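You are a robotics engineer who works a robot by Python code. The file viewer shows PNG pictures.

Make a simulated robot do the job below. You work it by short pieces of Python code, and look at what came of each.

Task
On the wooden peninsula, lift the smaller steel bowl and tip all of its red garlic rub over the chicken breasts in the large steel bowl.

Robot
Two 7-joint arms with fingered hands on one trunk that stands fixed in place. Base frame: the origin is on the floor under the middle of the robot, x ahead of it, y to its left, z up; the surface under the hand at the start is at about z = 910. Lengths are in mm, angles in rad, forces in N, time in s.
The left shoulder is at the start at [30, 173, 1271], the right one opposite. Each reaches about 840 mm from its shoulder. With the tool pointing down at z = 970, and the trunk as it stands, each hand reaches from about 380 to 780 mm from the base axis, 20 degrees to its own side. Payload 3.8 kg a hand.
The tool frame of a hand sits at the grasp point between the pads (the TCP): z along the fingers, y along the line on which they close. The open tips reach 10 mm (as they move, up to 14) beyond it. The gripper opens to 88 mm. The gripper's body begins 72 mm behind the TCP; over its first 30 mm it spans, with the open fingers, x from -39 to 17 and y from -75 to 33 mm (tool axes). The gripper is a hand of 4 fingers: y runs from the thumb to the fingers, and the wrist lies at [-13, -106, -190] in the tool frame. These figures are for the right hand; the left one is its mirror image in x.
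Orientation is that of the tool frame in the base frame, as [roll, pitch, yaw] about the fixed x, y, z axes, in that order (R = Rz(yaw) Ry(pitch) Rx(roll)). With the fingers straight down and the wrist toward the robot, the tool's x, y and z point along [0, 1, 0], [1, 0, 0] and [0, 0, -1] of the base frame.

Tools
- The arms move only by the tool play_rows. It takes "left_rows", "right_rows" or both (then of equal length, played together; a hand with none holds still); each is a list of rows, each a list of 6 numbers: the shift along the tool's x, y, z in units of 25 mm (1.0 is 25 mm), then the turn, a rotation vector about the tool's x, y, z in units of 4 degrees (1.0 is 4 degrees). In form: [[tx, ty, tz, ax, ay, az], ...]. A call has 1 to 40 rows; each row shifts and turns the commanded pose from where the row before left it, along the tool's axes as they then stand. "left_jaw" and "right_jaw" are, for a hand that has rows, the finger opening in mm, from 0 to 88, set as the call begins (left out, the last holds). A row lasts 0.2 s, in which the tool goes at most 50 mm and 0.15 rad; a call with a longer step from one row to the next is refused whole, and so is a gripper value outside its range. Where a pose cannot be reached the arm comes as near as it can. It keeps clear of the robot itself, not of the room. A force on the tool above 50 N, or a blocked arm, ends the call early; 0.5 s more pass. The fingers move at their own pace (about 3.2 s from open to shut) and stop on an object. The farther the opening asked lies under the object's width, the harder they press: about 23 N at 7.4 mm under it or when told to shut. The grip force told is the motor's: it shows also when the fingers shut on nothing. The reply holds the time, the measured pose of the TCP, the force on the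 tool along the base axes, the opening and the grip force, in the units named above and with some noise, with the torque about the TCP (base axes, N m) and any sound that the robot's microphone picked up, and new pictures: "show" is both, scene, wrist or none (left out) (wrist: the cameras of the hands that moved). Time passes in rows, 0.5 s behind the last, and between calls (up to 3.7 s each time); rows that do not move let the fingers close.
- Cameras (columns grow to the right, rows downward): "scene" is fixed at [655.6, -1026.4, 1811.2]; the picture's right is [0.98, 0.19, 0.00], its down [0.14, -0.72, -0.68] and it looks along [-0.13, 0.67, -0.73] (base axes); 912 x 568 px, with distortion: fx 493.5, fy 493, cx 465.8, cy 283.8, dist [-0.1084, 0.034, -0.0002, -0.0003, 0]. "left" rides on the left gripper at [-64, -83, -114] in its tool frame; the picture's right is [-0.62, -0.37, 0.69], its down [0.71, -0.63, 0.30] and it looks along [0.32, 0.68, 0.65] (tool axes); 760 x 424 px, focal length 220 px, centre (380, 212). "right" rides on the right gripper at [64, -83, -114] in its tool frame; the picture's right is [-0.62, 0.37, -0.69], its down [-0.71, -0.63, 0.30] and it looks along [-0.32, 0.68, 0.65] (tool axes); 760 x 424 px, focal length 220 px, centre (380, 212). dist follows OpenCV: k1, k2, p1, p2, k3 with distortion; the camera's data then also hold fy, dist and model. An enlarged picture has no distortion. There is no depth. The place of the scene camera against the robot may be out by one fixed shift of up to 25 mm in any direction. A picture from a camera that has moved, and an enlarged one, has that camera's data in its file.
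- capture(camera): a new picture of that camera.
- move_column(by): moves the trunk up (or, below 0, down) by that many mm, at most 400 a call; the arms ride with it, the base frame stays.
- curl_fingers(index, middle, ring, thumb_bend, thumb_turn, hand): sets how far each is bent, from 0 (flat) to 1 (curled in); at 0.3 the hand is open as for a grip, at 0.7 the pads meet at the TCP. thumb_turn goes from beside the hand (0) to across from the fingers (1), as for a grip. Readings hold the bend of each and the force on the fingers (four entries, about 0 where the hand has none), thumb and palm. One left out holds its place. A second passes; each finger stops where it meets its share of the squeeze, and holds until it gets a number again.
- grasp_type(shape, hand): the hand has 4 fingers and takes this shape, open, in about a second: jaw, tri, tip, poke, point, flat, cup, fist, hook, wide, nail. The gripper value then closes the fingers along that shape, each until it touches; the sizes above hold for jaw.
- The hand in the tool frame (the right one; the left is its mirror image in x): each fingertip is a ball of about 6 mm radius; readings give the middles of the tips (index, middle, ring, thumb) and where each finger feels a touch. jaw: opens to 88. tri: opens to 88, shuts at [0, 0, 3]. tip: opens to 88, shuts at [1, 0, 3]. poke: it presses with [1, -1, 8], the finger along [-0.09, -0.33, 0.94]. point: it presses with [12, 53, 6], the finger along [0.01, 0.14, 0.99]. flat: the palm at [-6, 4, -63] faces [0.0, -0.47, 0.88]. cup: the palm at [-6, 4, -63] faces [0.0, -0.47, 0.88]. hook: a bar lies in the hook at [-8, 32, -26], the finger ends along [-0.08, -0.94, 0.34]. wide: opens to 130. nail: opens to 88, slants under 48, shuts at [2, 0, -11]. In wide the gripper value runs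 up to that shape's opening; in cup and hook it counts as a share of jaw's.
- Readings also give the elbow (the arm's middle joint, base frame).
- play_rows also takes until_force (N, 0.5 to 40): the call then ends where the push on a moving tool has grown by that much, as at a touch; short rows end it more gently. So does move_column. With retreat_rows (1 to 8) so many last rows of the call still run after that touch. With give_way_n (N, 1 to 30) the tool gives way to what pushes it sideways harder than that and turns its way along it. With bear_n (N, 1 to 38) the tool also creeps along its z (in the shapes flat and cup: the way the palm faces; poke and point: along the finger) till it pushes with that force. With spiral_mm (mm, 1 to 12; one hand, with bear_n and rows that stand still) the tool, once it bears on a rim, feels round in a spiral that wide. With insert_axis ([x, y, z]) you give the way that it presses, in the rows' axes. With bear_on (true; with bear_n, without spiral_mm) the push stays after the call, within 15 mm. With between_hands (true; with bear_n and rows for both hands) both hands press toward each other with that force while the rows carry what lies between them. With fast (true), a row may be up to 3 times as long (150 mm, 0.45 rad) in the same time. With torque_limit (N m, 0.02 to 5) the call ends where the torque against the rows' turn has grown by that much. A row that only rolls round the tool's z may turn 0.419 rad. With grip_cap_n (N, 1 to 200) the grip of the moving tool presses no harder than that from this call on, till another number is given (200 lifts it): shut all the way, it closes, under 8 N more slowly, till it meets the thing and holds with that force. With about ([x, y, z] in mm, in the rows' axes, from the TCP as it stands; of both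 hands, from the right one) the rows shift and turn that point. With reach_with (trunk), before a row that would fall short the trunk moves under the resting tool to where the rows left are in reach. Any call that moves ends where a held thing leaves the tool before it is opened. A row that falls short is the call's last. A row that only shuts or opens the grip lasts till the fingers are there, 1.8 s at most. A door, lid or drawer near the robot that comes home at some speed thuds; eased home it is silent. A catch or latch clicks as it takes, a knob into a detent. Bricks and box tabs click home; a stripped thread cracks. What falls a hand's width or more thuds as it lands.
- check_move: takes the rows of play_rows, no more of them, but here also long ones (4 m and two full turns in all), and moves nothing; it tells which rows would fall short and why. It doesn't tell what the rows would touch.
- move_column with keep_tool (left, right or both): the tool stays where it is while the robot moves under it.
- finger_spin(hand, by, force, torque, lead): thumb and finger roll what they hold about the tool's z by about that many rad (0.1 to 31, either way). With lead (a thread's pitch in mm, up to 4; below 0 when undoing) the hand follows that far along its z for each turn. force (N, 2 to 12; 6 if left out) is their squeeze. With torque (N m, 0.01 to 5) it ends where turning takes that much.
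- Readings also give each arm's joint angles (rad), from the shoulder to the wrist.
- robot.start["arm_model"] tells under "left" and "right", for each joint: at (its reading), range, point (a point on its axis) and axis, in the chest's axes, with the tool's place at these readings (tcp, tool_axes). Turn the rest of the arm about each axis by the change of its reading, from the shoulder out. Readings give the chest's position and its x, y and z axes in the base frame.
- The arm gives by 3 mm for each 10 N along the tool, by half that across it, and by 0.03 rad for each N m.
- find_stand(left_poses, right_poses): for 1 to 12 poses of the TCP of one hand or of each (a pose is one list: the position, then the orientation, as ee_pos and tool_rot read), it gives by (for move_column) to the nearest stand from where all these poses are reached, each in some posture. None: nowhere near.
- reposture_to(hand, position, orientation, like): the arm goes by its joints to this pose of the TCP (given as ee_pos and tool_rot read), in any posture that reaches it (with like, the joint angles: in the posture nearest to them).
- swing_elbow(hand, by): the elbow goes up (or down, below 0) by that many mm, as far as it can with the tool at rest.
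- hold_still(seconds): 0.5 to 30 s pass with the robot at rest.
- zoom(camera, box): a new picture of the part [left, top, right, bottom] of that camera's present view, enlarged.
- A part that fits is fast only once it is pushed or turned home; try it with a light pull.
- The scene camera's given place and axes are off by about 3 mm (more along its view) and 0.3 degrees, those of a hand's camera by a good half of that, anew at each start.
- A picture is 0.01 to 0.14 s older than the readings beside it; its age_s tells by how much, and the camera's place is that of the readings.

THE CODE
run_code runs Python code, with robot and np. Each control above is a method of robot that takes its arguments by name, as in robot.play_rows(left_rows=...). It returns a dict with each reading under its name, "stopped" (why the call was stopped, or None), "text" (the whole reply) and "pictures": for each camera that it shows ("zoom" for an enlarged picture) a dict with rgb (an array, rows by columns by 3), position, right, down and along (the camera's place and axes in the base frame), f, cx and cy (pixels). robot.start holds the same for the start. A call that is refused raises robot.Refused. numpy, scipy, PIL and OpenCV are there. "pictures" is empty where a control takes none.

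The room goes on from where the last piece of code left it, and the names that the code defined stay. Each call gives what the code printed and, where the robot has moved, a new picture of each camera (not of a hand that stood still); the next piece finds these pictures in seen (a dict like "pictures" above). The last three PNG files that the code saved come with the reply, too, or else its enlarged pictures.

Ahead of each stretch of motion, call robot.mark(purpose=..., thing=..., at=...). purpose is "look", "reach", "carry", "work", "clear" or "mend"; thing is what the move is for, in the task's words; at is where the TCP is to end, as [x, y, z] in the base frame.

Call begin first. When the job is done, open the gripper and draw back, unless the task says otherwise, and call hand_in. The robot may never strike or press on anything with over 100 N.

Request:
begin()

```text
The code runs in /workdir/runs/start0.
time: 0.0
left_ee_pos: [468.6, -93.2, 1310.0]
left_tool_rot: [-3.141, 0.001, 1.571]
left_ft_force: [-0.1, 0.9, 0.4]
left_wrist_torque: [0.02, -0.05, -0.01]
left_finger_gap: 87.5
left_gripper_force: 0.0
left_shape: jaw
left_bend: [0.3, 0.3, 0.3, 0.3, 0.97]
left_finger forces: [0.0, 0.0, 0.0, 0.0, 0.0, 0.1]
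left_fingertips: [[-5.3, 49.5, 1.5], [9.6, 49.7, 3.8], [23.4, 49.7, 0.4], [0.1, -49.7, 0.3]]
left_joint angles: [-0.457, 0.552, 0.428, 1.632, 2.035, -1.052, -1.84]
left_elbow: [199.6, 166.3, 1546.2]
right_ee_pos: [287.8, -426.3, 1305.2]
right_tool_rot: [-3.14, 0.001, 1.57]
right_ft_force: [-0.4, -0.2, 0.2]
right_wrist_torque: [-0.02, -0.01, -0.02]
right_finger_gap: 87.5
right_gripper_force: 0.1
right_shape: jaw
right_bend: [0.3, 0.3, 0.3, 0.3, 0.97]
right_finger forces: [0.0, 0.0, 0.0, 0.1, 0.0, 0.1]
right_fingertips: [[4.7, 49.2, 2.1], [-9.4, 50.3, 2.0], [-22.1, 49.9, -0.1], [-0.4, -50.7, 0.7]]
right_joint angles: [1.091, -0.333, 0.175, 2.063, -2.623, -0.806, 1.871]
right_elbow: [2.3, -219.3, 1590.9]
trunk travel left (down, up): [-278.0, 312.0]
chest position: [-0.9, -0.4, 1270.2]
chest axes: [[1.0, 0.0002, -0.0002], [-0.0002, 1.0, 0.0001], [0.0002, -0.0001, 1.0]]
at 0 s; pictures: scene, right, left
```

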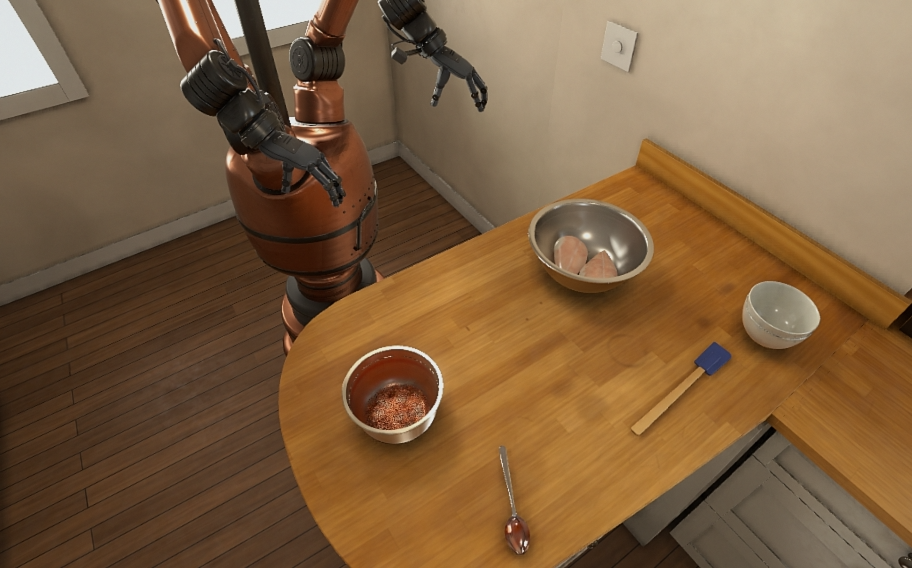

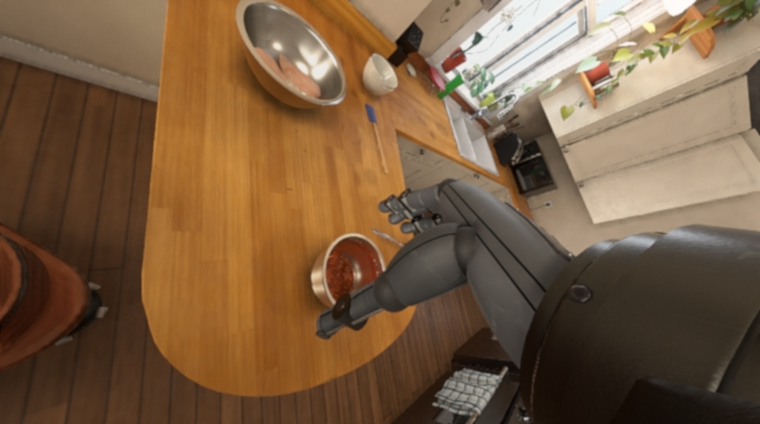

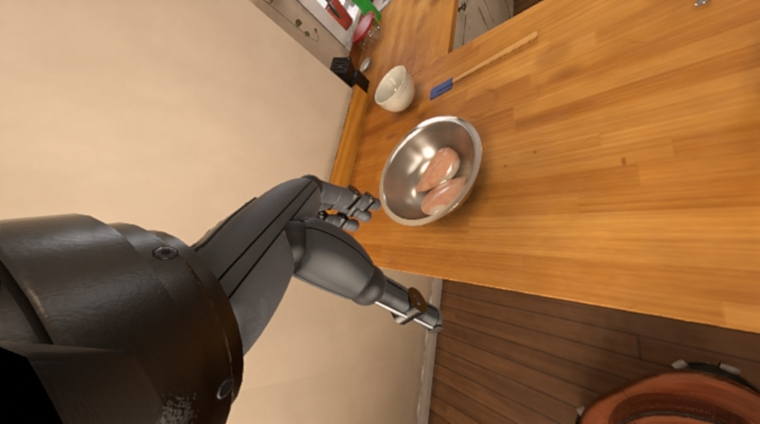

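```python
import json
from PIL import Image
s=robot.start
print(s.keys())
print(json.dumps(s['arm_model'],default=str))
for k,p in s['pictures'].items():
    print(k,{a:b for a,b in p.items() if a!='rgb'})
z1=robot.zoom(camera='scene',box=[320,325,470,465]); 
z2=robot.zoom(camera='scene',box=[510,175,675,310])
z3=robot.zoom(camera='right',box=[290,215,410,330])
for i,z in enumerate([z1,z2,z3]):
    p=z['pictures']['zoom']; print({a:b for a,b in p.items() if a!='rgb'},p['rgb'].shape)
    Image.fromarray(p['rgb']).save(f'z{i}.png')
```

```text
dict_keys(['stopped', 'text', 'time', 'left_ee_pos', 'left_tool_rot', 'left_ft_force', 'left_wrist_torque', 'left_finger_gap', 'left_gripper_force', 'left_shape', 'left_bend', 'left_finger forces', 'left_fingertips', 'left_joint angles', 'left_elbow', 'right_ee_pos', 'right_tool_rot', 'right_ft_force', 'right_wrist_torque', 'right_finger_gap', 'right_gripper_force', 'right_shape', 'right_bend', 'right_finger forces', 'right_fingertips', 'right_joint angles', 'right_elbow', 'trunk travel left (down, up)', 'chest position', 'chest axes', 'pictures', 'arm_model'])
{"left": {"at": [-0.45693, 0.5524, 0.42726, 1.63241, 2.03488, -1.05156, -1.8387], "range": [[-2.25147, 2.25147], [-1.46608, 2.05949], [-2.56563, 2.56563], [0.03491, 2.56563], [-2.86234, 2.86234], [-2.00713, 2.00713], [-3.00197, 3.00197]], "point": [[29.8, 119.3, -148.3], [29.8, 173.6, 0.3], [75.3, 180.8, 85.3], [199.7, 168.0, 276.5], [263.5, 89.1, 282.6], [361.1, -80.3, 230.6], [403.3, -80.3, 174.7]], "axis": [[-0.0002, 0.343, 0.9394], [0.4413, 0.843, -0.3077], [-0.4707, -0.0745, -0.8792], [0.7182, 0.5465, -0.4308], [-0.4826, 0.8372, 0.2574], [-0.7698, -0.2653, -0.5806], [-0.6022, 0.0001, 0.7984]], "slides": [false, false, false, false, false, false, false], "tcp": [467.1, -93.0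, 40.8], "tool_axes": [[-0.0004, 1.0, -0.0004], [1.0, 0.0004, 0.0004], [0.0004, -0.0004, -1.0]]}, "right": {"at": [1.09048, -0.33336, 0.17523, 2.0628, -2.62271, -0.80617, 1.87012], "range": [[-2.25147, 2.25147], [-1.46608, 2.05949], [-2.56563, 2.56563], [0.03491, 2.56563], [-2.86234, 2.86234], [-2.00713, 2.00713], [-3.00197, 3.00197]], "point": [[29.8, -119.1, -148.3], [29.8, -173.3, 0.3], [15.1, -178.3, 95.8], [1.7, -218.6, 320.2], [62.7, -299.5, 311.5], [181.4, -439.0, 225.6], [223.6, -439.0, 169.7]], "axis": [[0.0002, 0.3428, -0.9394], [0.8868, 0.4341, 0.1586], [-0.1514, -0.0514, 0.9872], [0.797, 0.5843, 0.1526], [0.5868, -0.6895, -0.4244], [-0.7629, -0.2952, -0.5752], [0.602, 0.0, -0.7985]], "slides": [false, false, false, false, false, false, false], "tcp": [287.4, -426.4, 35.8], "tool_axes": [[-0.0002, 1.0, -0.0002], [1.0, 0.0002, 0.0003], [0.0003, -0.0002, -1.0]]}}
scene {'position': array([  655.6, -1026.4,  1811.2]), 'right': array([0.9818, 0.1901, 0.    ]), 'down': array([ 0.139 , -0.7179, -0.6821]), 'along': array([-0.1297,  0.6697, -0.7313]), 'f': 493.5, 'cx': 465.8, 'cy': 283.8, 'fy': 493.0, 'dist': array([-0.1084,  0.034 , -0.0002, -0.0003,  0.    ]), 'model': 'radial', 'age_s': 0.025}
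right {'position': array([ 205.1, -361.8, 1419.6]), 'right': array([ 0.3682, -0.6207,  0.6922]), 'down': array([-0.63  , -0.7141, -0.3051]), 'along': array([ 0.6837, -0.3238, -0.654 ]), 'f': 219.7, 'cx': 380.0, 'cy': 212.0, 'age_s': 0.041}
left {'position': array([ 383.8, -157.5, 1424.8]), 'right': array([-0.3691, -0.6199, -0.6925]), 'down': array([-0.6294,  0.7149, -0.3045]), 'along': array([ 0.6838,  0.3234, -0.6541]), 'f': 219.7, 'cx': 380.0, 'cy': 212.0, 'age_s': 0.046}
{'position': array([  655.6, -1026.4,  1811.2]), 'right': array([0.9818, 0.1901, 0.    ]), 'down': array([ 0.139 , -0.7179, -0.6821]), 'along': array([-0.1297,  0.6697, -0.7313]), 'f': 1951.8, 'cx': 742.6, 'cy': -163.3, 'age_s': 0.025} (572, 912, 3)
{'position': array([  655.6, -1026.4,  1811.2]), 'right': array([0.9818, 0.1901, 0.    ]), 'down': array([ 0.139 , -0.7179, -0.6821]), 'along': array([-0.1297,  0.6697, -0.7313]), 'f': 2039.2, 'cx': -78.5, 'cy': 461.0, 'age_s': 0.025} (572, 912, 3)
{'position': array([ 205.1, -361.8, 1419.6]), 'right': array([ 0.3682, -0.6207,  0.6922]), 'down': array([-0.63  , -0.7141, -0.3051]), 'along': array([ 0.6837, -0.3238, -0.654 ]), 'f': 809.9, 'cx': 490.6, 'cy': -11.1, 'age_s': 0.041} (424, 760, 3)
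at 0 s; pictures: z0.png, z1.png, z2.png
```

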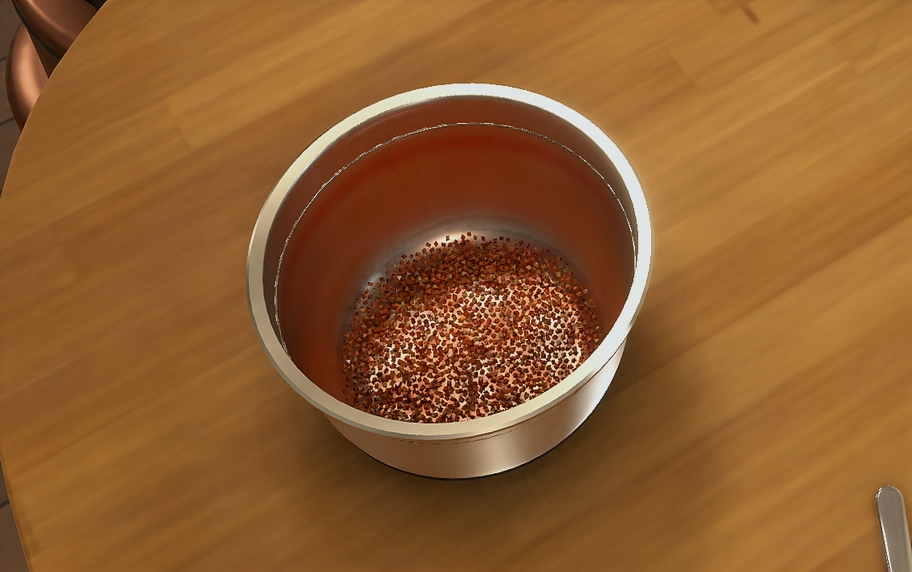

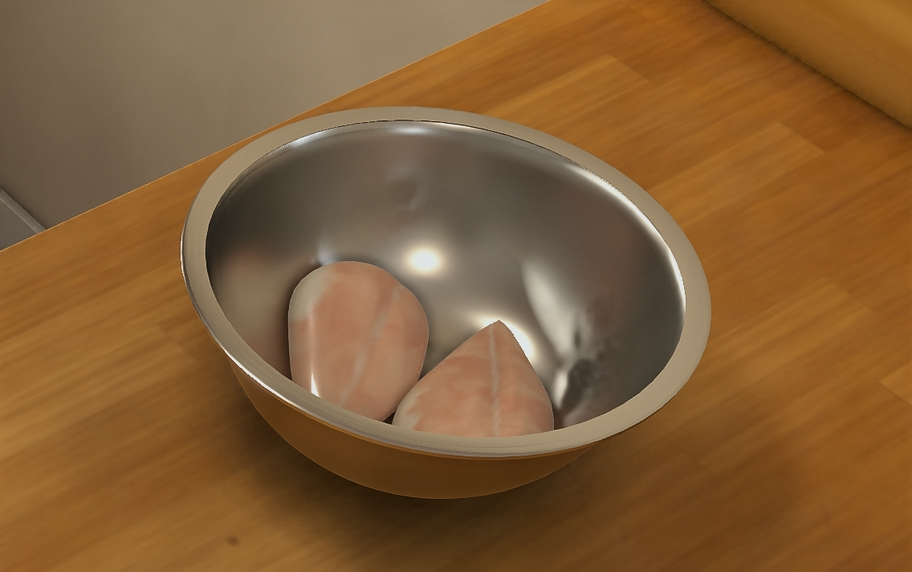

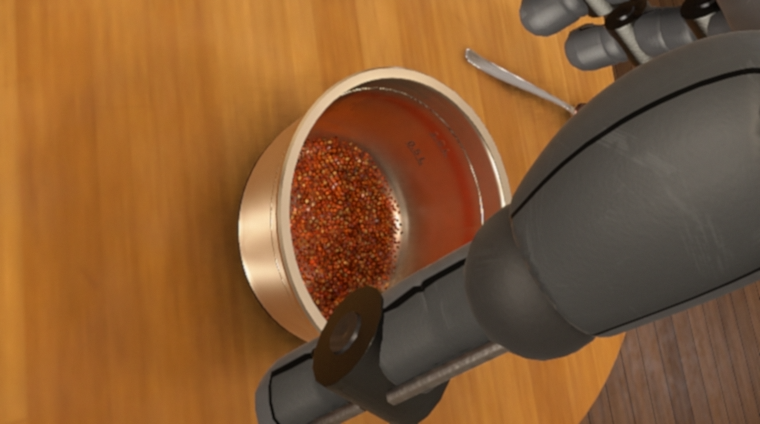

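```python
Z={'s_small':z1['pictures']['zoom'],'s_big':z2['pictures']['zoom'],'r_small':z3['pictures']['zoom']}
Z['r_big']=robot.zoom(camera='right',box=[220,0,370,120])['pictures']['zoom']
Z['l_big']=robot.zoom(camera='left',box=[360,105,500,235])['pictures']['zoom']
Z['s_hand']=robot.zoom(camera='scene',box=[200,20,520,220])['pictures']['zoom']
for k in ['r_big','l_big','s_hand']:
    Image.fromarray(Z[k]['rgb']).save(k+'.png')
```

```text
at 0 s; pictures: r_big.png, l_big.png, s_hand.png
```

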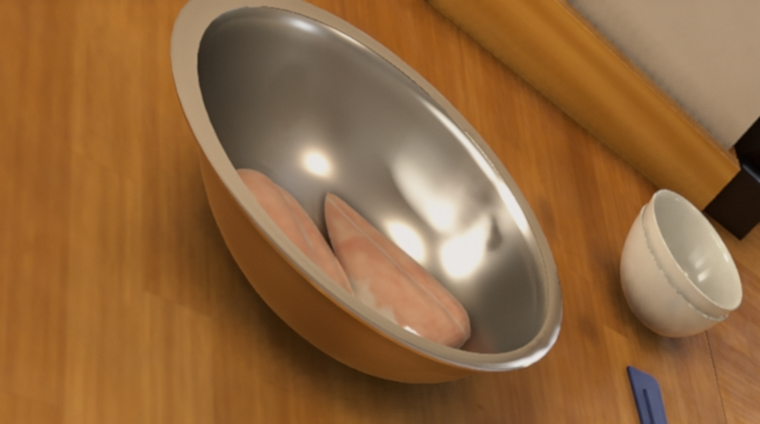

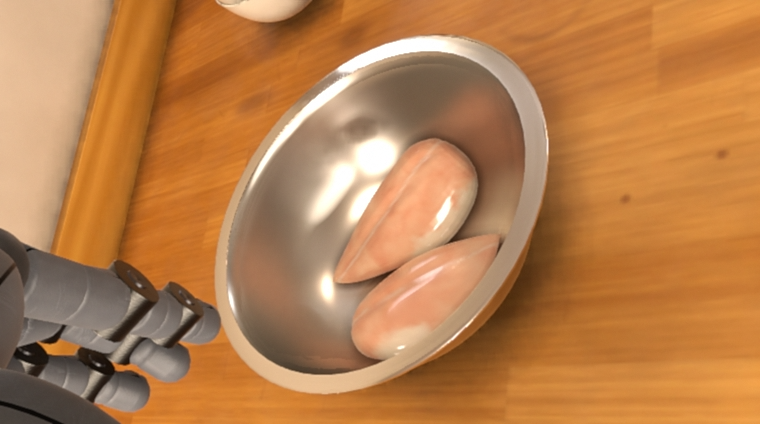

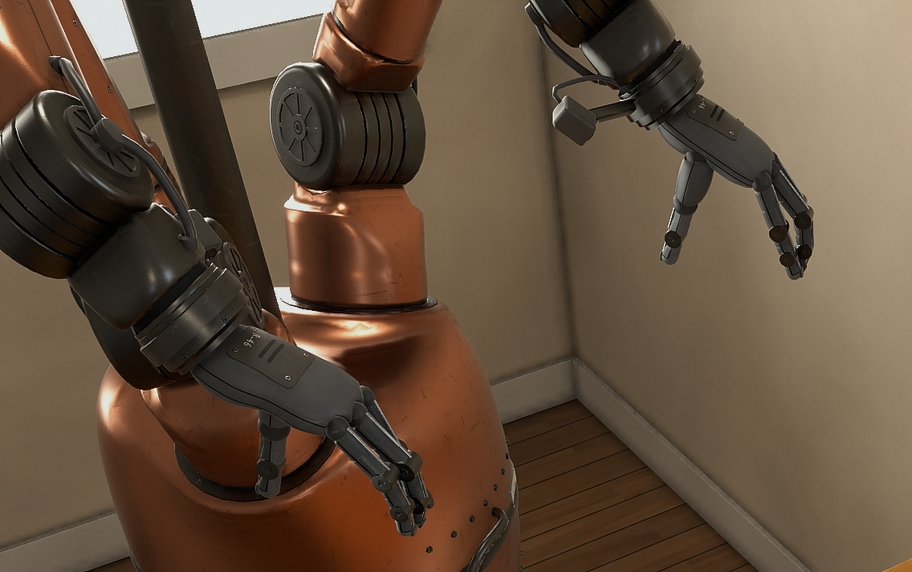

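```python
import cv2
from scipy.optimize import least_squares
from scipy.spatial.transform import Rotation as Rot
def ray(p,uv):
    uv=np.atleast_2d(np.array(uv,float))
    if 'dist' in p:
        K=np.array([[p['f'],0,p['cx']],[0,p['fy'],p['cy']],[0,0,1]])
        n=cv2.undistortPoints(uv.reshape(-1,1,2),K,p['dist']).reshape(-1,2)
    else: n=(uv-[p['cx'],p['cy']])/p['f']
    d=n[:,:1]*p['right']+n[:,1:]*p['down']+p['along']
    return d/np.linalg.norm(d,axis=1,keepdims=True)
def onz(p,uv,z,sh=0):
    d=ray(p,uv);o=p['position']+sh
    return o+d*((z-o[2])/d[:,2:])
def proj(p,X,sh=0):
    X=np.atleast_2d(X)-(p['position']+sh)
    c=np.stack([X@p['right'],X@p['down'],X@p['along']],1)
    if 'dist' in p:
        K=np.array([[p['f'],0,p['cx']],[0,p['fy'],p['cy']],[0,0,1]])
        return cv2.projectPoints(c,np.zeros(3),np.zeros(3),K,p['dist'])[0].reshape(-1,2)
    return c[:,:2]/c[:,2:]*p['f']+[p['cx'],p['cy']]
def tri(obs):
    A=np.zeros((3,3));b=np.zeros(3)
    for o,d in obs:
        M=np.eye(3)-np.outer(d,d);A+=M;b+=M@o
    x=np.linalg.solve(A,b)
    return x,[np.linalg.norm(np.cross(x-o,d)) for o,d in obs]
pts={
's_small':[(247,270),(262,208),(300,154),(360,110),(420,88),(470,83),(530,91),(590,120),(632,170),(653,240),(642,305),(605,365),(540,413),(440,438),(370,430),(310,402),(265,347)],
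'r_small':[(385,67),(340,80),(305,115),(285,160),(277,215),(283,265),(305,312),(430,76),(470,106),(497,150),(511,195)],
's_big':[(181,250),(195,200),(240,151),(310,118),(400,106),(500,119),(600,159),(670,215),(711,305),(690,375),(620,431),(480,459),(350,434),(260,383),(200,315)],
'l_big':[(435,35),(380,45),(320,80),(265,137),(228,205),(214,280),(228,340),(270,381),(325,394),(385,382),(450,337),(505,275),(538,212),(549,150),(535,90),(495,48)],
'r_big':[(171,45),(183,110),(225,182),(290,260),(370,328),(440,360),(500,371),(545,355),(562,305),(548,245),(500,162),(440,92),(370,35),(310,3)]}
def res(x,usefing=True):
    sh=x[:3];r=[]
    for k,uv in pts.items():
        c=x[3:7] if 'small' in k else x[7:11]
        P=onz(Z[k],uv,c[2],sh if k[0]=='s' else 0)
        r+=list(np.linalg.norm(P[:,:2]-c[:2],axis=1)-c[3])
    r+=list(sh/30)
    return np.array(r)
o=least_squares(res,[0,0,0,450,-550,1000,85,650,100,1000,140])
print(o.x.round(1),np.abs(o.fun).max(),o.fun.std())
for h in ['left','right']:
    R=Rot.from_euler('xyz',s[h+'_tool_rot']).as_matrix()
    T=np.array(s[h+'_fingertips'])@R.T+s[h+'_ee_pos']
    print(h,proj(Z['s_hand'],T).round(),proj(Z['s_hand'],T,o.x[:3]).round())
```

```text
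[  15.7  -13.   -13.4  448.  -596.2 1006.1   93.7  797.4 -118.7 1017.8
  149.7] 3.5976821656450966 1.0227381508203734
left [[809. 296.]
 [812. 290.]
 [815. 277.]
 [684. 279.]] [[792. 270.]
 [795. 263.]
 [798. 251.]
 [668. 253.]]
right [[438. 530.]
 [432. 544.]
 [423. 554.]
 [284. 515.]] [[418. 498.]
 [411. 511.]
 [402. 521.]
 [264. 482.]]
at 0 s; pictures: none, as the robot has not moved
```

```python
def tips(h,r):
    R=Rot.from_euler('xyz',r[h+'_tool_rot']).as_matrix()
    return np.array(r[h+'_fingertips'])@R.T+r[h+'_ee_pos']
feat={'knot':{'s_big':(232,541),'l_big':(625,198)},
'spoon_end':{'s_small':(887,487),'r_small':(466,51)},
'chtip':{'s_big':(499,320),'l_big':(334,281),'r_big':(328,192)}}
def res2(x):
    r=list(res(x[:11]));sh=x[:3]
    r+=list((proj(Z['s_hand'],tips('left',s)[3],sh)[0]-[670,255])*0.7)
    r+=list((proj(Z['s_hand'],tips('right',s)[3],sh)[0]-[268,487])*0.5)
    for f,ob in feat.items():
        X,e=tri([(Z[k]['position']+(sh if k[0]=='s' else 0),ray(Z[k],uv)[0]) for k,uv in ob.items()]);r+=e
    return np.array(r)
o=least_squares(res2,o.x);print(o.x.round(1),o.fun.round(1))
SH=o.x[:3];SB=o.x[3:7];BB=o.x[7:11]
for f,ob in feat.items():
    print(f,tri([(Z[k]['position']+(SH if k[0]=='s' else 0),ray(Z[k],uv)[0]) for k,uv in ob.items()]))
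for z in [940,955]:
    print(onz(Z['l_big'],[(410,205),(420,298),(440,140),(334,281),(498,236),(365,350),(420,255)],z).round())
def circ(c,r,z,n=100):
    t=np.linspace(0,2*np.pi,n);return np.stack([c[0]+r*np.cos(t),c[1]+r*np.sin(t),z+0*t],1)
for k in ['s_small','r_small']:
    im=Z[k]['rgb'].copy()
    for r_,z,col in [(SB[3],SB[2],(0,255,0)),(SB[3]-7,SB[2],(0,255,255)),(84,SB[2]-17,(255,0,255)),(76,925,(0,0,255)),(62,913,(255,255,0))]:
        uv=proj(Z[k],circ(SB,r_,z),SH if k[0]=='s' else 0)
        for u in uv: cv2.circle(im,tuple(int(round(a)) for a in u),1,col,-1)
    Image.fromarray(im).save('o_'+k+'.png')
```

```text
[  14.6  -12.4  -13.1  447.3 -595.9 1007.1   93.6  796.4 -118.8 1018.6
  149.4] [-0.1  0.4  0.3  0.1  0.4  0.  -0.  -0.1 -1.3 -0.5  0.2  0.9  0.5 -0.2
 -0.2  0.2 -0.7 -0.1  0.6  0.1 -0.4  0.   0.5 -0.7  0.1  0.4 -0.4 -0.
 -0.1 -0.5 -0.3  0.9  1.4  0.7  0.2 -0.  -0.3 -1.  -0.8  1.4  1.4 -0.5
 -1.1  0.2  2.   1.4  0.7  0.1 -0.2 -0.5 -1.6 -0.9 -0.1 -3.1 -2.3 -0.2
  0.7  0.4  0.5  0.7  1.4 -0.4  0.6  3.8  0.5 -0.3 -0.6 -1.7 -2.4 -2.7
  0.7  1.7  0.4  0.5 -0.4 -0.4 -0.7 -0.6 -1.2 -1.8  0.7  0.7  1.   1.
  0.6  1.4  1.4]
knot (array([ 700.40602914, -252.20843493,  909.44203254]), [np.float64(0.7167290280612372), np.float64(0.7167290280609293)])
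spoon_end (array([ 660.91350995, -625.46365908,  908.57269923]), [np.float64(0.9501968810013952), np.float64(0.9501968810013179)])
chtip (array([846.87590404, -51.59126909, 924.12228622]), [np.float64(0.6289350320059095), np.float64(1.3507167549578105), np.float64(1.3939675318033773)])
[[ 826. -150.  940.]
 [ 749. -101.  940.]
 [ 851. -206.  940.]
 [ 832.  -56.  940.]
 [ 736. -176.  940.]
 [ 752.  -38.  940.]
 [ 780. -125.  940.]]
[[ 812. -150.  955.]
 [ 738. -103.  955.]
 [ 836. -205.  955.]
 [ 818.  -59.  955.]
 [ 725. -175.  955.]
 [ 741.  -42.  955.]
 [ 767. -126.  955.]]
at 0 s; pictures: o_s_small.png, o_r_small.png
```

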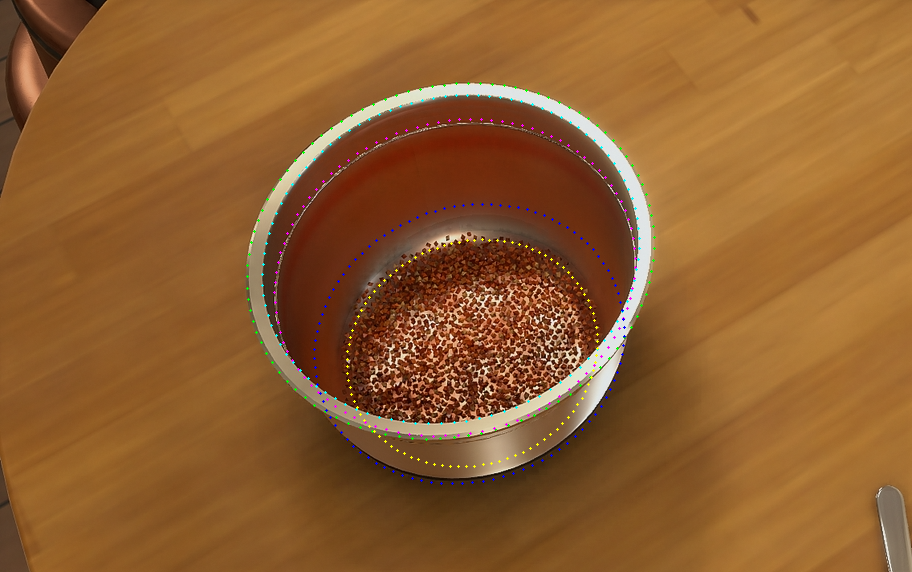

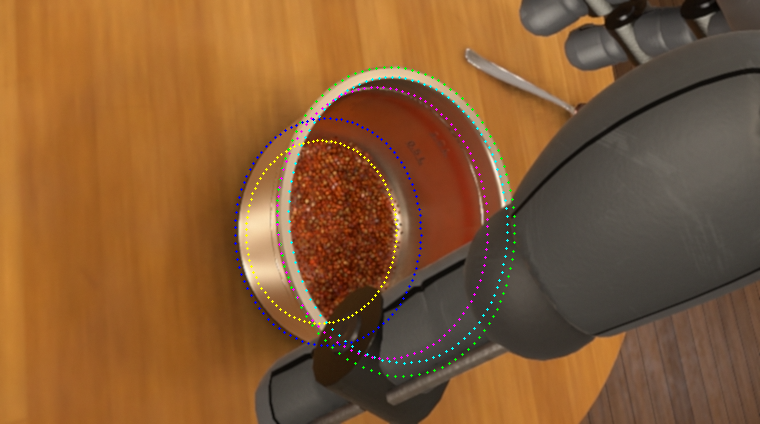

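```python
Z['lh']=robot.zoom(camera='scene',box=[380,15,510,120])['pictures']['zoom']
Z['rh']=robot.zoom(camera='scene',box=[230,105,370,215])['pictures']['zoom']
Z['rf']=robot.zoom(camera='right',box=[300,160,560,350])['pictures']['zoom']
def Rof(r,h='right'): return Rot.from_euler('xyz',r[h+'_tool_rot']).as_matrix()
for k,h,x0 in [('lh','left',-5),('rh','right',-23)]:
    im=Z[k]['rgb'].copy();R=Rof(s,h);P=np.array(s[h+'_ee_pos'])
    for y in range(-100,81,20):
        for z in range(-140,21,20):
            u=proj(Z[k],P+R@[x0,y,z],SH)[0]
            cv2.circle(im,(int(u[0]),int(u[1])),3 if (y==0 and z==0) else 1,(0,255,0) if y*z else (255,0,0),-1)
    Image.fromarray(im).save(k+'.png')
Image.fromarray(Z['rf']['rgb']).save('rf.png')
```

```text
at 0 s; pictures: lh.png, rh.png, rf.png
```

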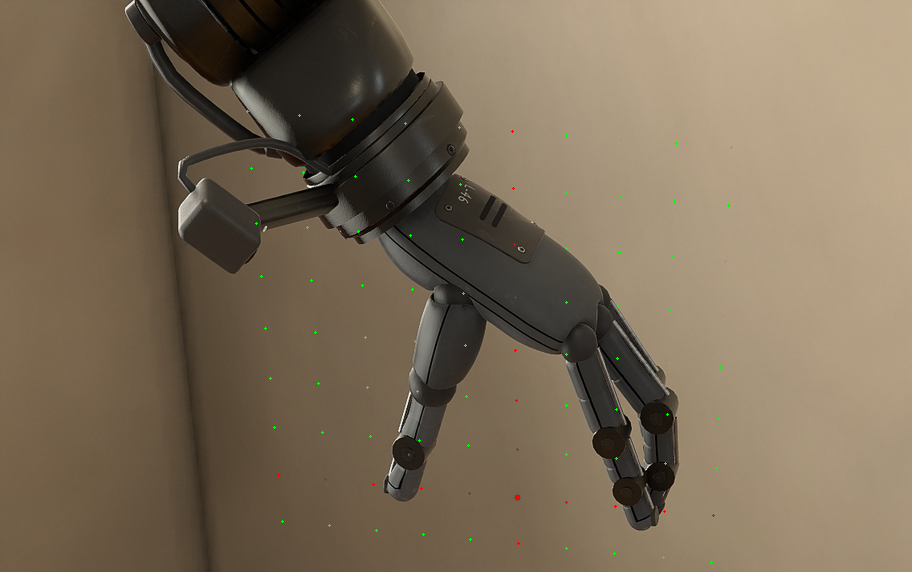

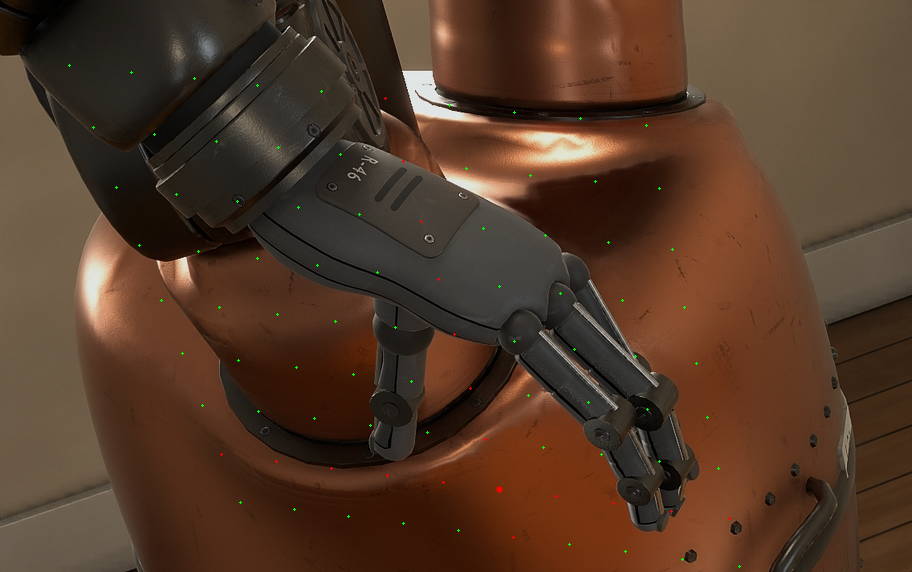

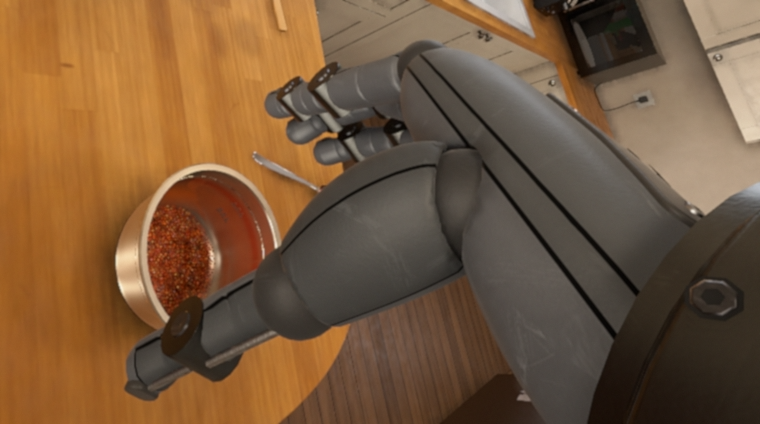

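```python
# wall profile from silhouettes
def minr(p,uv,sh=0):
    zs=np.arange(910,1007,1.);out=[]
    for u in uv:
        P=np.array([onz(p,u,z,sh)[0] for z in zs]);r=np.linalg.norm(P[:,:2]-SB[:2],axis=1)
        i=np.argmin(r-0.14*(zs-910));out.append((zs[i],round(r[i],1)))
    return out
print(minr(Z['s_small'],[(627,343),(620,365),(610,388),(330,421),(345,438),(365,454),(450,478)],SH))
print(minr(Z['r_small'],[(298,120),(275,140),(257,163),(243,200),(238,235),(247,278),(270,315),(300,338)]))
AM=s['arm_model']['right'];q0=np.array(AM['at']);PT=np.array(AM['point']);AX=np.array(AM['axis']);AX/=np.linalg.norm(AX,axis=1,keepdims=True)
RG=np.array(AM['range']);T0=np.array(AM['tcp']);R0=np.array(AM['tool_axes']).T
CH=np.array(s['chest position'])
def fk(q):
    R=np.eye(3);t=np.zeros(3);J=[]
    for i in range(7):
        J.append(R@PT[i]+t+CH)
        Ri=Rot.from_rotvec(AX[i]*(q[i]-q0[i])).as_matrix()
        t=R@(PT[i]-Ri@PT[i])+t;R=R@Ri
    return R@T0+t+CH,R@R0,np.array(J)
def ik(P,R,qi):
    def f(q):
        p,r,_=fk(q)
        return np.r_[p-P,300*Rot.from_matrix(r@R.T).as_rotvec(),3*(q-qi)]
    o=least_squares(f,np.clip(qi,RG[:,0]+.03,RG[:,1]-.03),bounds=(RG[:,0]+.02,RG[:,1]-.02))
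    return o.x,np.linalg.norm(o.fun[:6])
def Rz(d):return Rot.from_euler('z',d,degrees=True).as_matrix()
def Ry(d):return Rot.from_euler('y',d,degrees=True).as_matrix()
RD=np.array([[0,1,0],[1,0,0],[0,0,-1.]])
TILT=19
R_bt=Ry(-TILT)@RD               # tool in bowl frame (origin rim centre, x = inward from grip)
pinch=np.array([-79,5,-56.]); p_bt=pinch-R_bt@[0,0,3]
print('rim inner/outer in tool',R_bt.T@(np.array([-86.6,5,0])-p_bt),R_bt.T@(np.array([-93.6,5,0])-p_bt))
def tool_of(Pb,Rb): return Pb+Rb@p_bt,Rb@R_bt
for az in [-50,-35,-20,0]:
    P,R=tool_of(SB[:3],Rz(az));q=q0
    Ps=np.array(s['right_ee_pos']);Rs=Rof(s);rv=Rot.from_matrix(R@Rs.T).as_rotvec()
    for u in np.linspace(0,1,8): q,e=ik(Ps+(P-Ps)*u,Rot.from_rotvec(rv*u).as_matrix()@Rs,q)
    print(az,P.round(),q.round(2),round(e,1),fk(q)[2][3].round())
```

```text
[(np.float64(938.0), np.float64(79.3)), (np.float64(915.0), np.float64(74.8)), (np.float64(910.0), np.float64(72.2)), (np.float64(935.0), np.float64(78.2)), (np.float64(911.0), np.float64(73.9)), (np.float64(910.0), np.float64(71.7)), (np.float64(910.0), np.float64(66.6))]
[(np.float64(950.0), np.float64(80.3)), (np.float64(912.0), np.float64(72.5)), (np.float64(910.0), np.float64(68.8)), (np.float64(910.0), np.float64(65.5)), (np.float64(910.0), np.float64(65.7)), (np.float64(910.0), np.float64(65.9)), (np.float64(910.0), np.float64(68.1)), (np.float64(912.0), np.float64(72.7))]
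rim inner/outer in tool [  0.          11.04587548 -52.42335821] [  0.           4.42724545 -54.70233529]
-50 [ 400. -531.  954.] [ 0.65  0.84 -0.23  2.01  0.14 -0.93 -0.1 ] 0.0 [ 233. -394. 1393.]
-35 [ 385. -546.  954.] [ 0.84  0.8  -0.19  1.98 -0.33 -0.88 -0.04] 0.0 [ 194. -425. 1392.]
-20 [ 374. -564.  954.] [ 1.07  0.79 -0.06  1.85 -0.83 -0.77  0.07] 0.0 [ 149. -453. 1383.]
0 [ 367. -591.  954.] [ 1.29  0.87  0.12  1.54 -1.64 -0.72  0.5 ] 0.0 [ 108. -477. 1353.]
at 0 s; pictures: none, as the robot has not moved
```

```python
a7=np.array([0,.602,.7985]);W=np.array([-13,-106,-190.])
sph=[(W,55),(W+a7*40,42),(W+a7*75,36),(np.array([-10,-25,-95.]),28),(np.array([-10,10,-72.]),28),(np.array([64,-83,-114.]),15),(np.array([69,-94,-124.]),28),(np.array([72,-105,-150.]),15),(np.array([0,-20,-55.]),14)]
bigpts=np.vstack([circ(BB,BB[3],BB[2]),circ(BB,BB[3]-13,BB[2]),circ(BB,128,BB[2]-25),circ(BB,115,BB[2]-50)])
smallpts=np.vstack([circ([0,0],r,z,60) for r,z in [(93.6,0),(86,-18),(83,-38),(80.5,-57),(77,-78),(72,-92),(64,-97)]])
from scipy.spatial.distance import cdist
def clear(Pb,Rb):
    P,R=tool_of(Pb,Rb)
    dh=[np.linalg.norm(bigpts-(P+R@c),axis=1).min()-r for c,r in sph]
    dt=min((P+R@c)[2]-r-910 for c,r in sph)
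    X=smallpts@Rb.T+Pb
    return round(min(dh)),int(np.argmin(dh)),round(dt),round(cdist(X,bigpts).min())
def pour_pose(lip,tau,psi,haz):
    Rb=Ry(tau)@Rz(-psi);a=Rb@R_bt@a7
    g=haz-np.degrees(np.arctan2(a[1],a[0]));Rb=Rz(g)@Rb
    return np.array(lip)-Rb@Rz(psi)@[87,0,0],Rb,g
for az in [-20,-5]:
  for psi,haz in [(75,20),(60,30),(60,15)]:
    P,R=tool_of(SB[:3],Rz(az));q=q0
    seq=[(Ps,Rs),(P,R)];info=[None,None]
    for tau,lz in [(20,1110),(60,1075),(90,1045),(110,1040),(135,1040)]:
        Pb,Rb,g=pour_pose([790,-130,lz],tau,psi,haz);seq.append(tool_of(Pb,Rb));info.append((tau,round(g),clear(Pb,Rb)))
    print('---',az,psi,haz)
    for i in range(1,len(seq)):
        (Pa,Ra),(Pc,Rc)=seq[i-1],seq[i];rv=Rot.from_matrix(Rc@Ra.T).as_rotvec()
        for u in np.linspace(0,1,8): q,e=ik(Pa+(Pc-Pa)*u,Rot.from_rotvec(rv*u).as_matrix()@Ra,q)
        J=fk(q)[2]
        print(info[i],Pc.round(),q.round(2),round(e,1),J[3].round(),J[5].round())
```

```text
--- -20 75 20
None [ 374. -564.  954.] [ 1.07  0.79 -0.06  1.85 -0.83 -0.77  0.07] 0.0 [ 149. -453. 1383.] [ 217. -520. 1099.]
(20, 109, (110, 8, 217, 25)) [ 754. -264. 1095.] [ 0.54  1.28  0.92  0.81 -0.92  0.5  -0.83] 0.1 [ 313. -329. 1292.] [ 609. -316. 1250.]
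(60, 135, (130, 6, 214, 43)) [ 804. -254. 1138.] [ 0.48  1.38  1.13  0.67 -1.05  0.46 -1.7 ] 0.0 [ 327. -302. 1272.] [ 626. -294. 1257.]
(90, 145, (102, 6, 177, 58)) [ 788. -225. 1148.] [ 0.53  1.21  0.69  1.11 -1.11 -0.2  -1.74] 0.0 [ 309. -333. 1307.] [ 582. -267. 1202.]
(110, 147, (90, 6, 156, 70)) [ 759. -204. 1155.] [ 0.5   1.17  0.51  1.31 -0.88 -0.62 -2.17] 0.0 [ 308. -333. 1317.] [ 546. -247. 1156.]
(135, 144, (63, 4, 121, 63)) [ 716. -173. 1150.] [ 0.49  1.27  0.44  1.41 -0.89 -1.05 -2.61] 0.0 [ 316. -324. 1285.] [ 512. -216. 1086.]
--- -20 60 30
None [ 374. -564.  954.] [ 1.07  0.79 -0.06  1.85 -0.83 -0.77  0.07] 0.0 [ 149. -453. 1383.] [ 217. -520. 1099.]
(20, 105, (123, 8, 227, 25)) [ 754. -277. 1102.] [ 0.2   1.38 -0.53  0.25 -2.21 -0.94  1.61] 4.2 [ 341. -262. 1273.] [ 629. -345. 1269.]
(60, 141, (160, 4, 264, 43)) [ 828. -253. 1155.] [ 0.11  1.37 -0.53  0.23 -2.23 -0.85  0.76] 38.0 [ 347. -237. 1285.] [ 640. -295. 1298.]
(90, 158, (142, 4, 235, 60)) [ 812. -216. 1168.] [ 0.17  1.5  -0.38  0.05 -2.11 -0.8   0.09] 11.4 [ 346. -235. 1239.] [ 639. -290. 1261.]
(110, 163, (119, 4, 210, 69)) [ 777. -201. 1173.] [ 0.23  1.57 -0.15  0.05 -1.92 -0.8  -0.57] 55.7 [ 341. -236. 1211.] [ 633. -305. 1206.]
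(135, 164, (78, 4, 162, 62)) [ 723. -185. 1164.] [ 0.31  1.75  0.2   0.05 -1.65 -0.98 -1.49] 86.0 [ 327. -226. 1153.] [ 608. -303. 1086.]
--- -20 60 15
None [ 374. -564.  954.] [ 1.07  0.79 -0.06  1.85 -0.83 -0.77  0.07] 0.0 [ 149. -453. 1383.] [ 217. -520. 1099.]
(20, 90, (123, 8, 227, 25)) [ 717. -263. 1102.] [ 0.48  1.04  0.56  1.08 -0.81  0.36 -0.54] 0.1 [ 298. -332. 1358.] [ 583. -299. 1270.]
(60, 126, (159, 4, 264, 42)) [ 795. -259. 1155.] [ 0.29  1.32  0.85  0.45 -0.91  0.69 -1.68] 0.1 [ 341. -256. 1303.] [ 640. -273. 1307.]
(90, 143, (142, 4, 235, 58)) [ 789. -219. 1168.] [ 0.27  1.05  0.32  1.09 -1.12 -0.05 -1.48] 0.1 [ 318. -283. 1370.] [ 593. -239. 1260.]
(110, 148, (119, 4, 210, 69)) [ 759. -195. 1173.] [ 0.01  0.99 -0.18  1.39 -0.55 -0.64 -1.98] 0.0 [ 318. -233. 1405.] [ 545. -219. 1210.]
(135, 149, (79, 4, 162, 63)) [ 711. -166. 1164.] [-0.04  1.11 -0.27  1.56 -0.37 -1.21 -2.42] 0.0 [ 333. -209. 1377.] [ 498. -194. 1127.]
--- -5 75 20
None [ 368. -584.  954.] [ 1.26  0.84  0.1   1.63 -1.44 -0.69  0.37] 0.0 [ 112. -473. 1362.] [ 206. -582. 1099.]
(20, 109, (110, 8, 217, 25)) [ 754. -264. 1095.] [ 0.1   1.16 -0.37  0.81 -2.08 -0.53  1.34] 0.1 [ 334. -249. 1349.] [ 609. -316. 1250.]
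(60, 135, (130, 6, 214, 43)) [ 804. -254. 1138.] [ 0.15  1.21 -0.15  0.67 -2.15 -0.45  0.5 ] 0.0 [ 339. -250. 1330.] [ 626. -294. 1257.]
(90, 145, (102, 6, 177, 58)) [ 788. -225. 1148.] [ 0.67  1.39  1.12  1.11 -2.53  0.08 -0.7 ] 0.0 [ 299. -352. 1252.] [ 582. -267. 1202.]
(110, 147, (90, 6, 156, 70)) [ 759. -204. 1155.] [ 0.84  1.76  1.57  1.31 -2.84  0.17 -1.23] 0.0 [ 266. -353. 1140.] [ 546. -247. 1156.]
(135, 144, (63, 4, 121, 63)) [ 716. -173. 1150.] [ 0.92  2.04  1.66  1.39 -1.76 -0.13 -2.98] 3.4 [ 233. -320. 1065.] [ 514. -218. 1084.]
--- -5 60 30
None [ 368. -584.  954.] [ 1.26  0.84  0.1   1.63 -1.44 -0.69  0.37] 0.0 [ 112. -473. 1362.] [ 206. -582. 1099.]
(20, 105, (123, 8, 227, 25)) [ 754. -277. 1102.] [ 0.21  1.37 -0.42  0.25 -2.32 -0.93  1.62] 4.2 [ 341. -262. 1273.] [ 629. -345. 1269.]
(60, 141, (160, 4, 264, 43)) [ 828. -253. 1155.] [ 0.13  1.36 -0.42  0.23 -2.35 -0.84  0.77] 38.0 [ 347. -237. 1285.] [ 640. -295. 1298.]
(90, 158, (142, 4, 235, 60)) [ 812. -216. 1168.] [ 0.18  1.5  -0.26  0.05 -2.23 -0.8   0.09] 11.4 [ 346. -232. 1239.] [ 639. -290. 1261.]
(110, 163, (119, 4, 210, 69)) [ 777. -201. 1173.] [ 0.24  1.57 -0.03  0.05 -2.04 -0.8  -0.56] 55.7 [ 342. -233. 1211.] [ 633. -305. 1206.]
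(135, 164, (78, 4, 162, 62)) [ 723. -185. 1164.] [ 0.32  1.75  0.32  0.05 -1.77 -0.97 -1.49] 86.0 [ 328. -223. 1155.] [ 608. -303. 1086.]
--- -5 60 15
None [ 368. -584.  954.] [ 1.26  0.84  0.1   1.63 -1.44 -0.69  0.37] 0.0 [ 112. -473. 1362.] [ 206. -582. 1099.]
(20, 90, (123, 8, 227, 25)) [ 717. -263. 1102.] [ 0.56  1.1   0.76  1.08 -1.09  0.44 -0.39] 0.1 [ 295. -345. 1340.] [ 583. -299. 1270.]
(60, 126, (159, 4, 264, 42)) [ 795. -259. 1155.] [ 0.32  1.34  1.02  0.45 -1.09  0.72 -1.65] 0.1 [ 341. -258. 1297.] [ 640. -273. 1307.]
(90, 143, (142, 4, 235, 58)) [ 789. -219. 1168.] [ 0.47  1.16  0.77  1.09 -1.81  0.18 -1.15] 0.2 [ 313. -319. 1330.] [ 593. -239. 1260.]
(110, 148, (119, 4, 210, 69)) [ 759. -195. 1173.] [ 0.76  1.47  1.31  1.39 -2.84  0.41 -0.98] 0.0 [ 285. -367. 1226.] [ 545. -219. 1210.]
(135, 149, (79, 4, 162, 63)) [ 711. -166. 1164.] [ 0.92  2.04  1.77  1.53 -2.84  0.28 -2.04] 25.0 [ 233. -323. 1068.] [ 505. -217. 1139.]
at 0 s; pictures: none, as the robot has not moved
```

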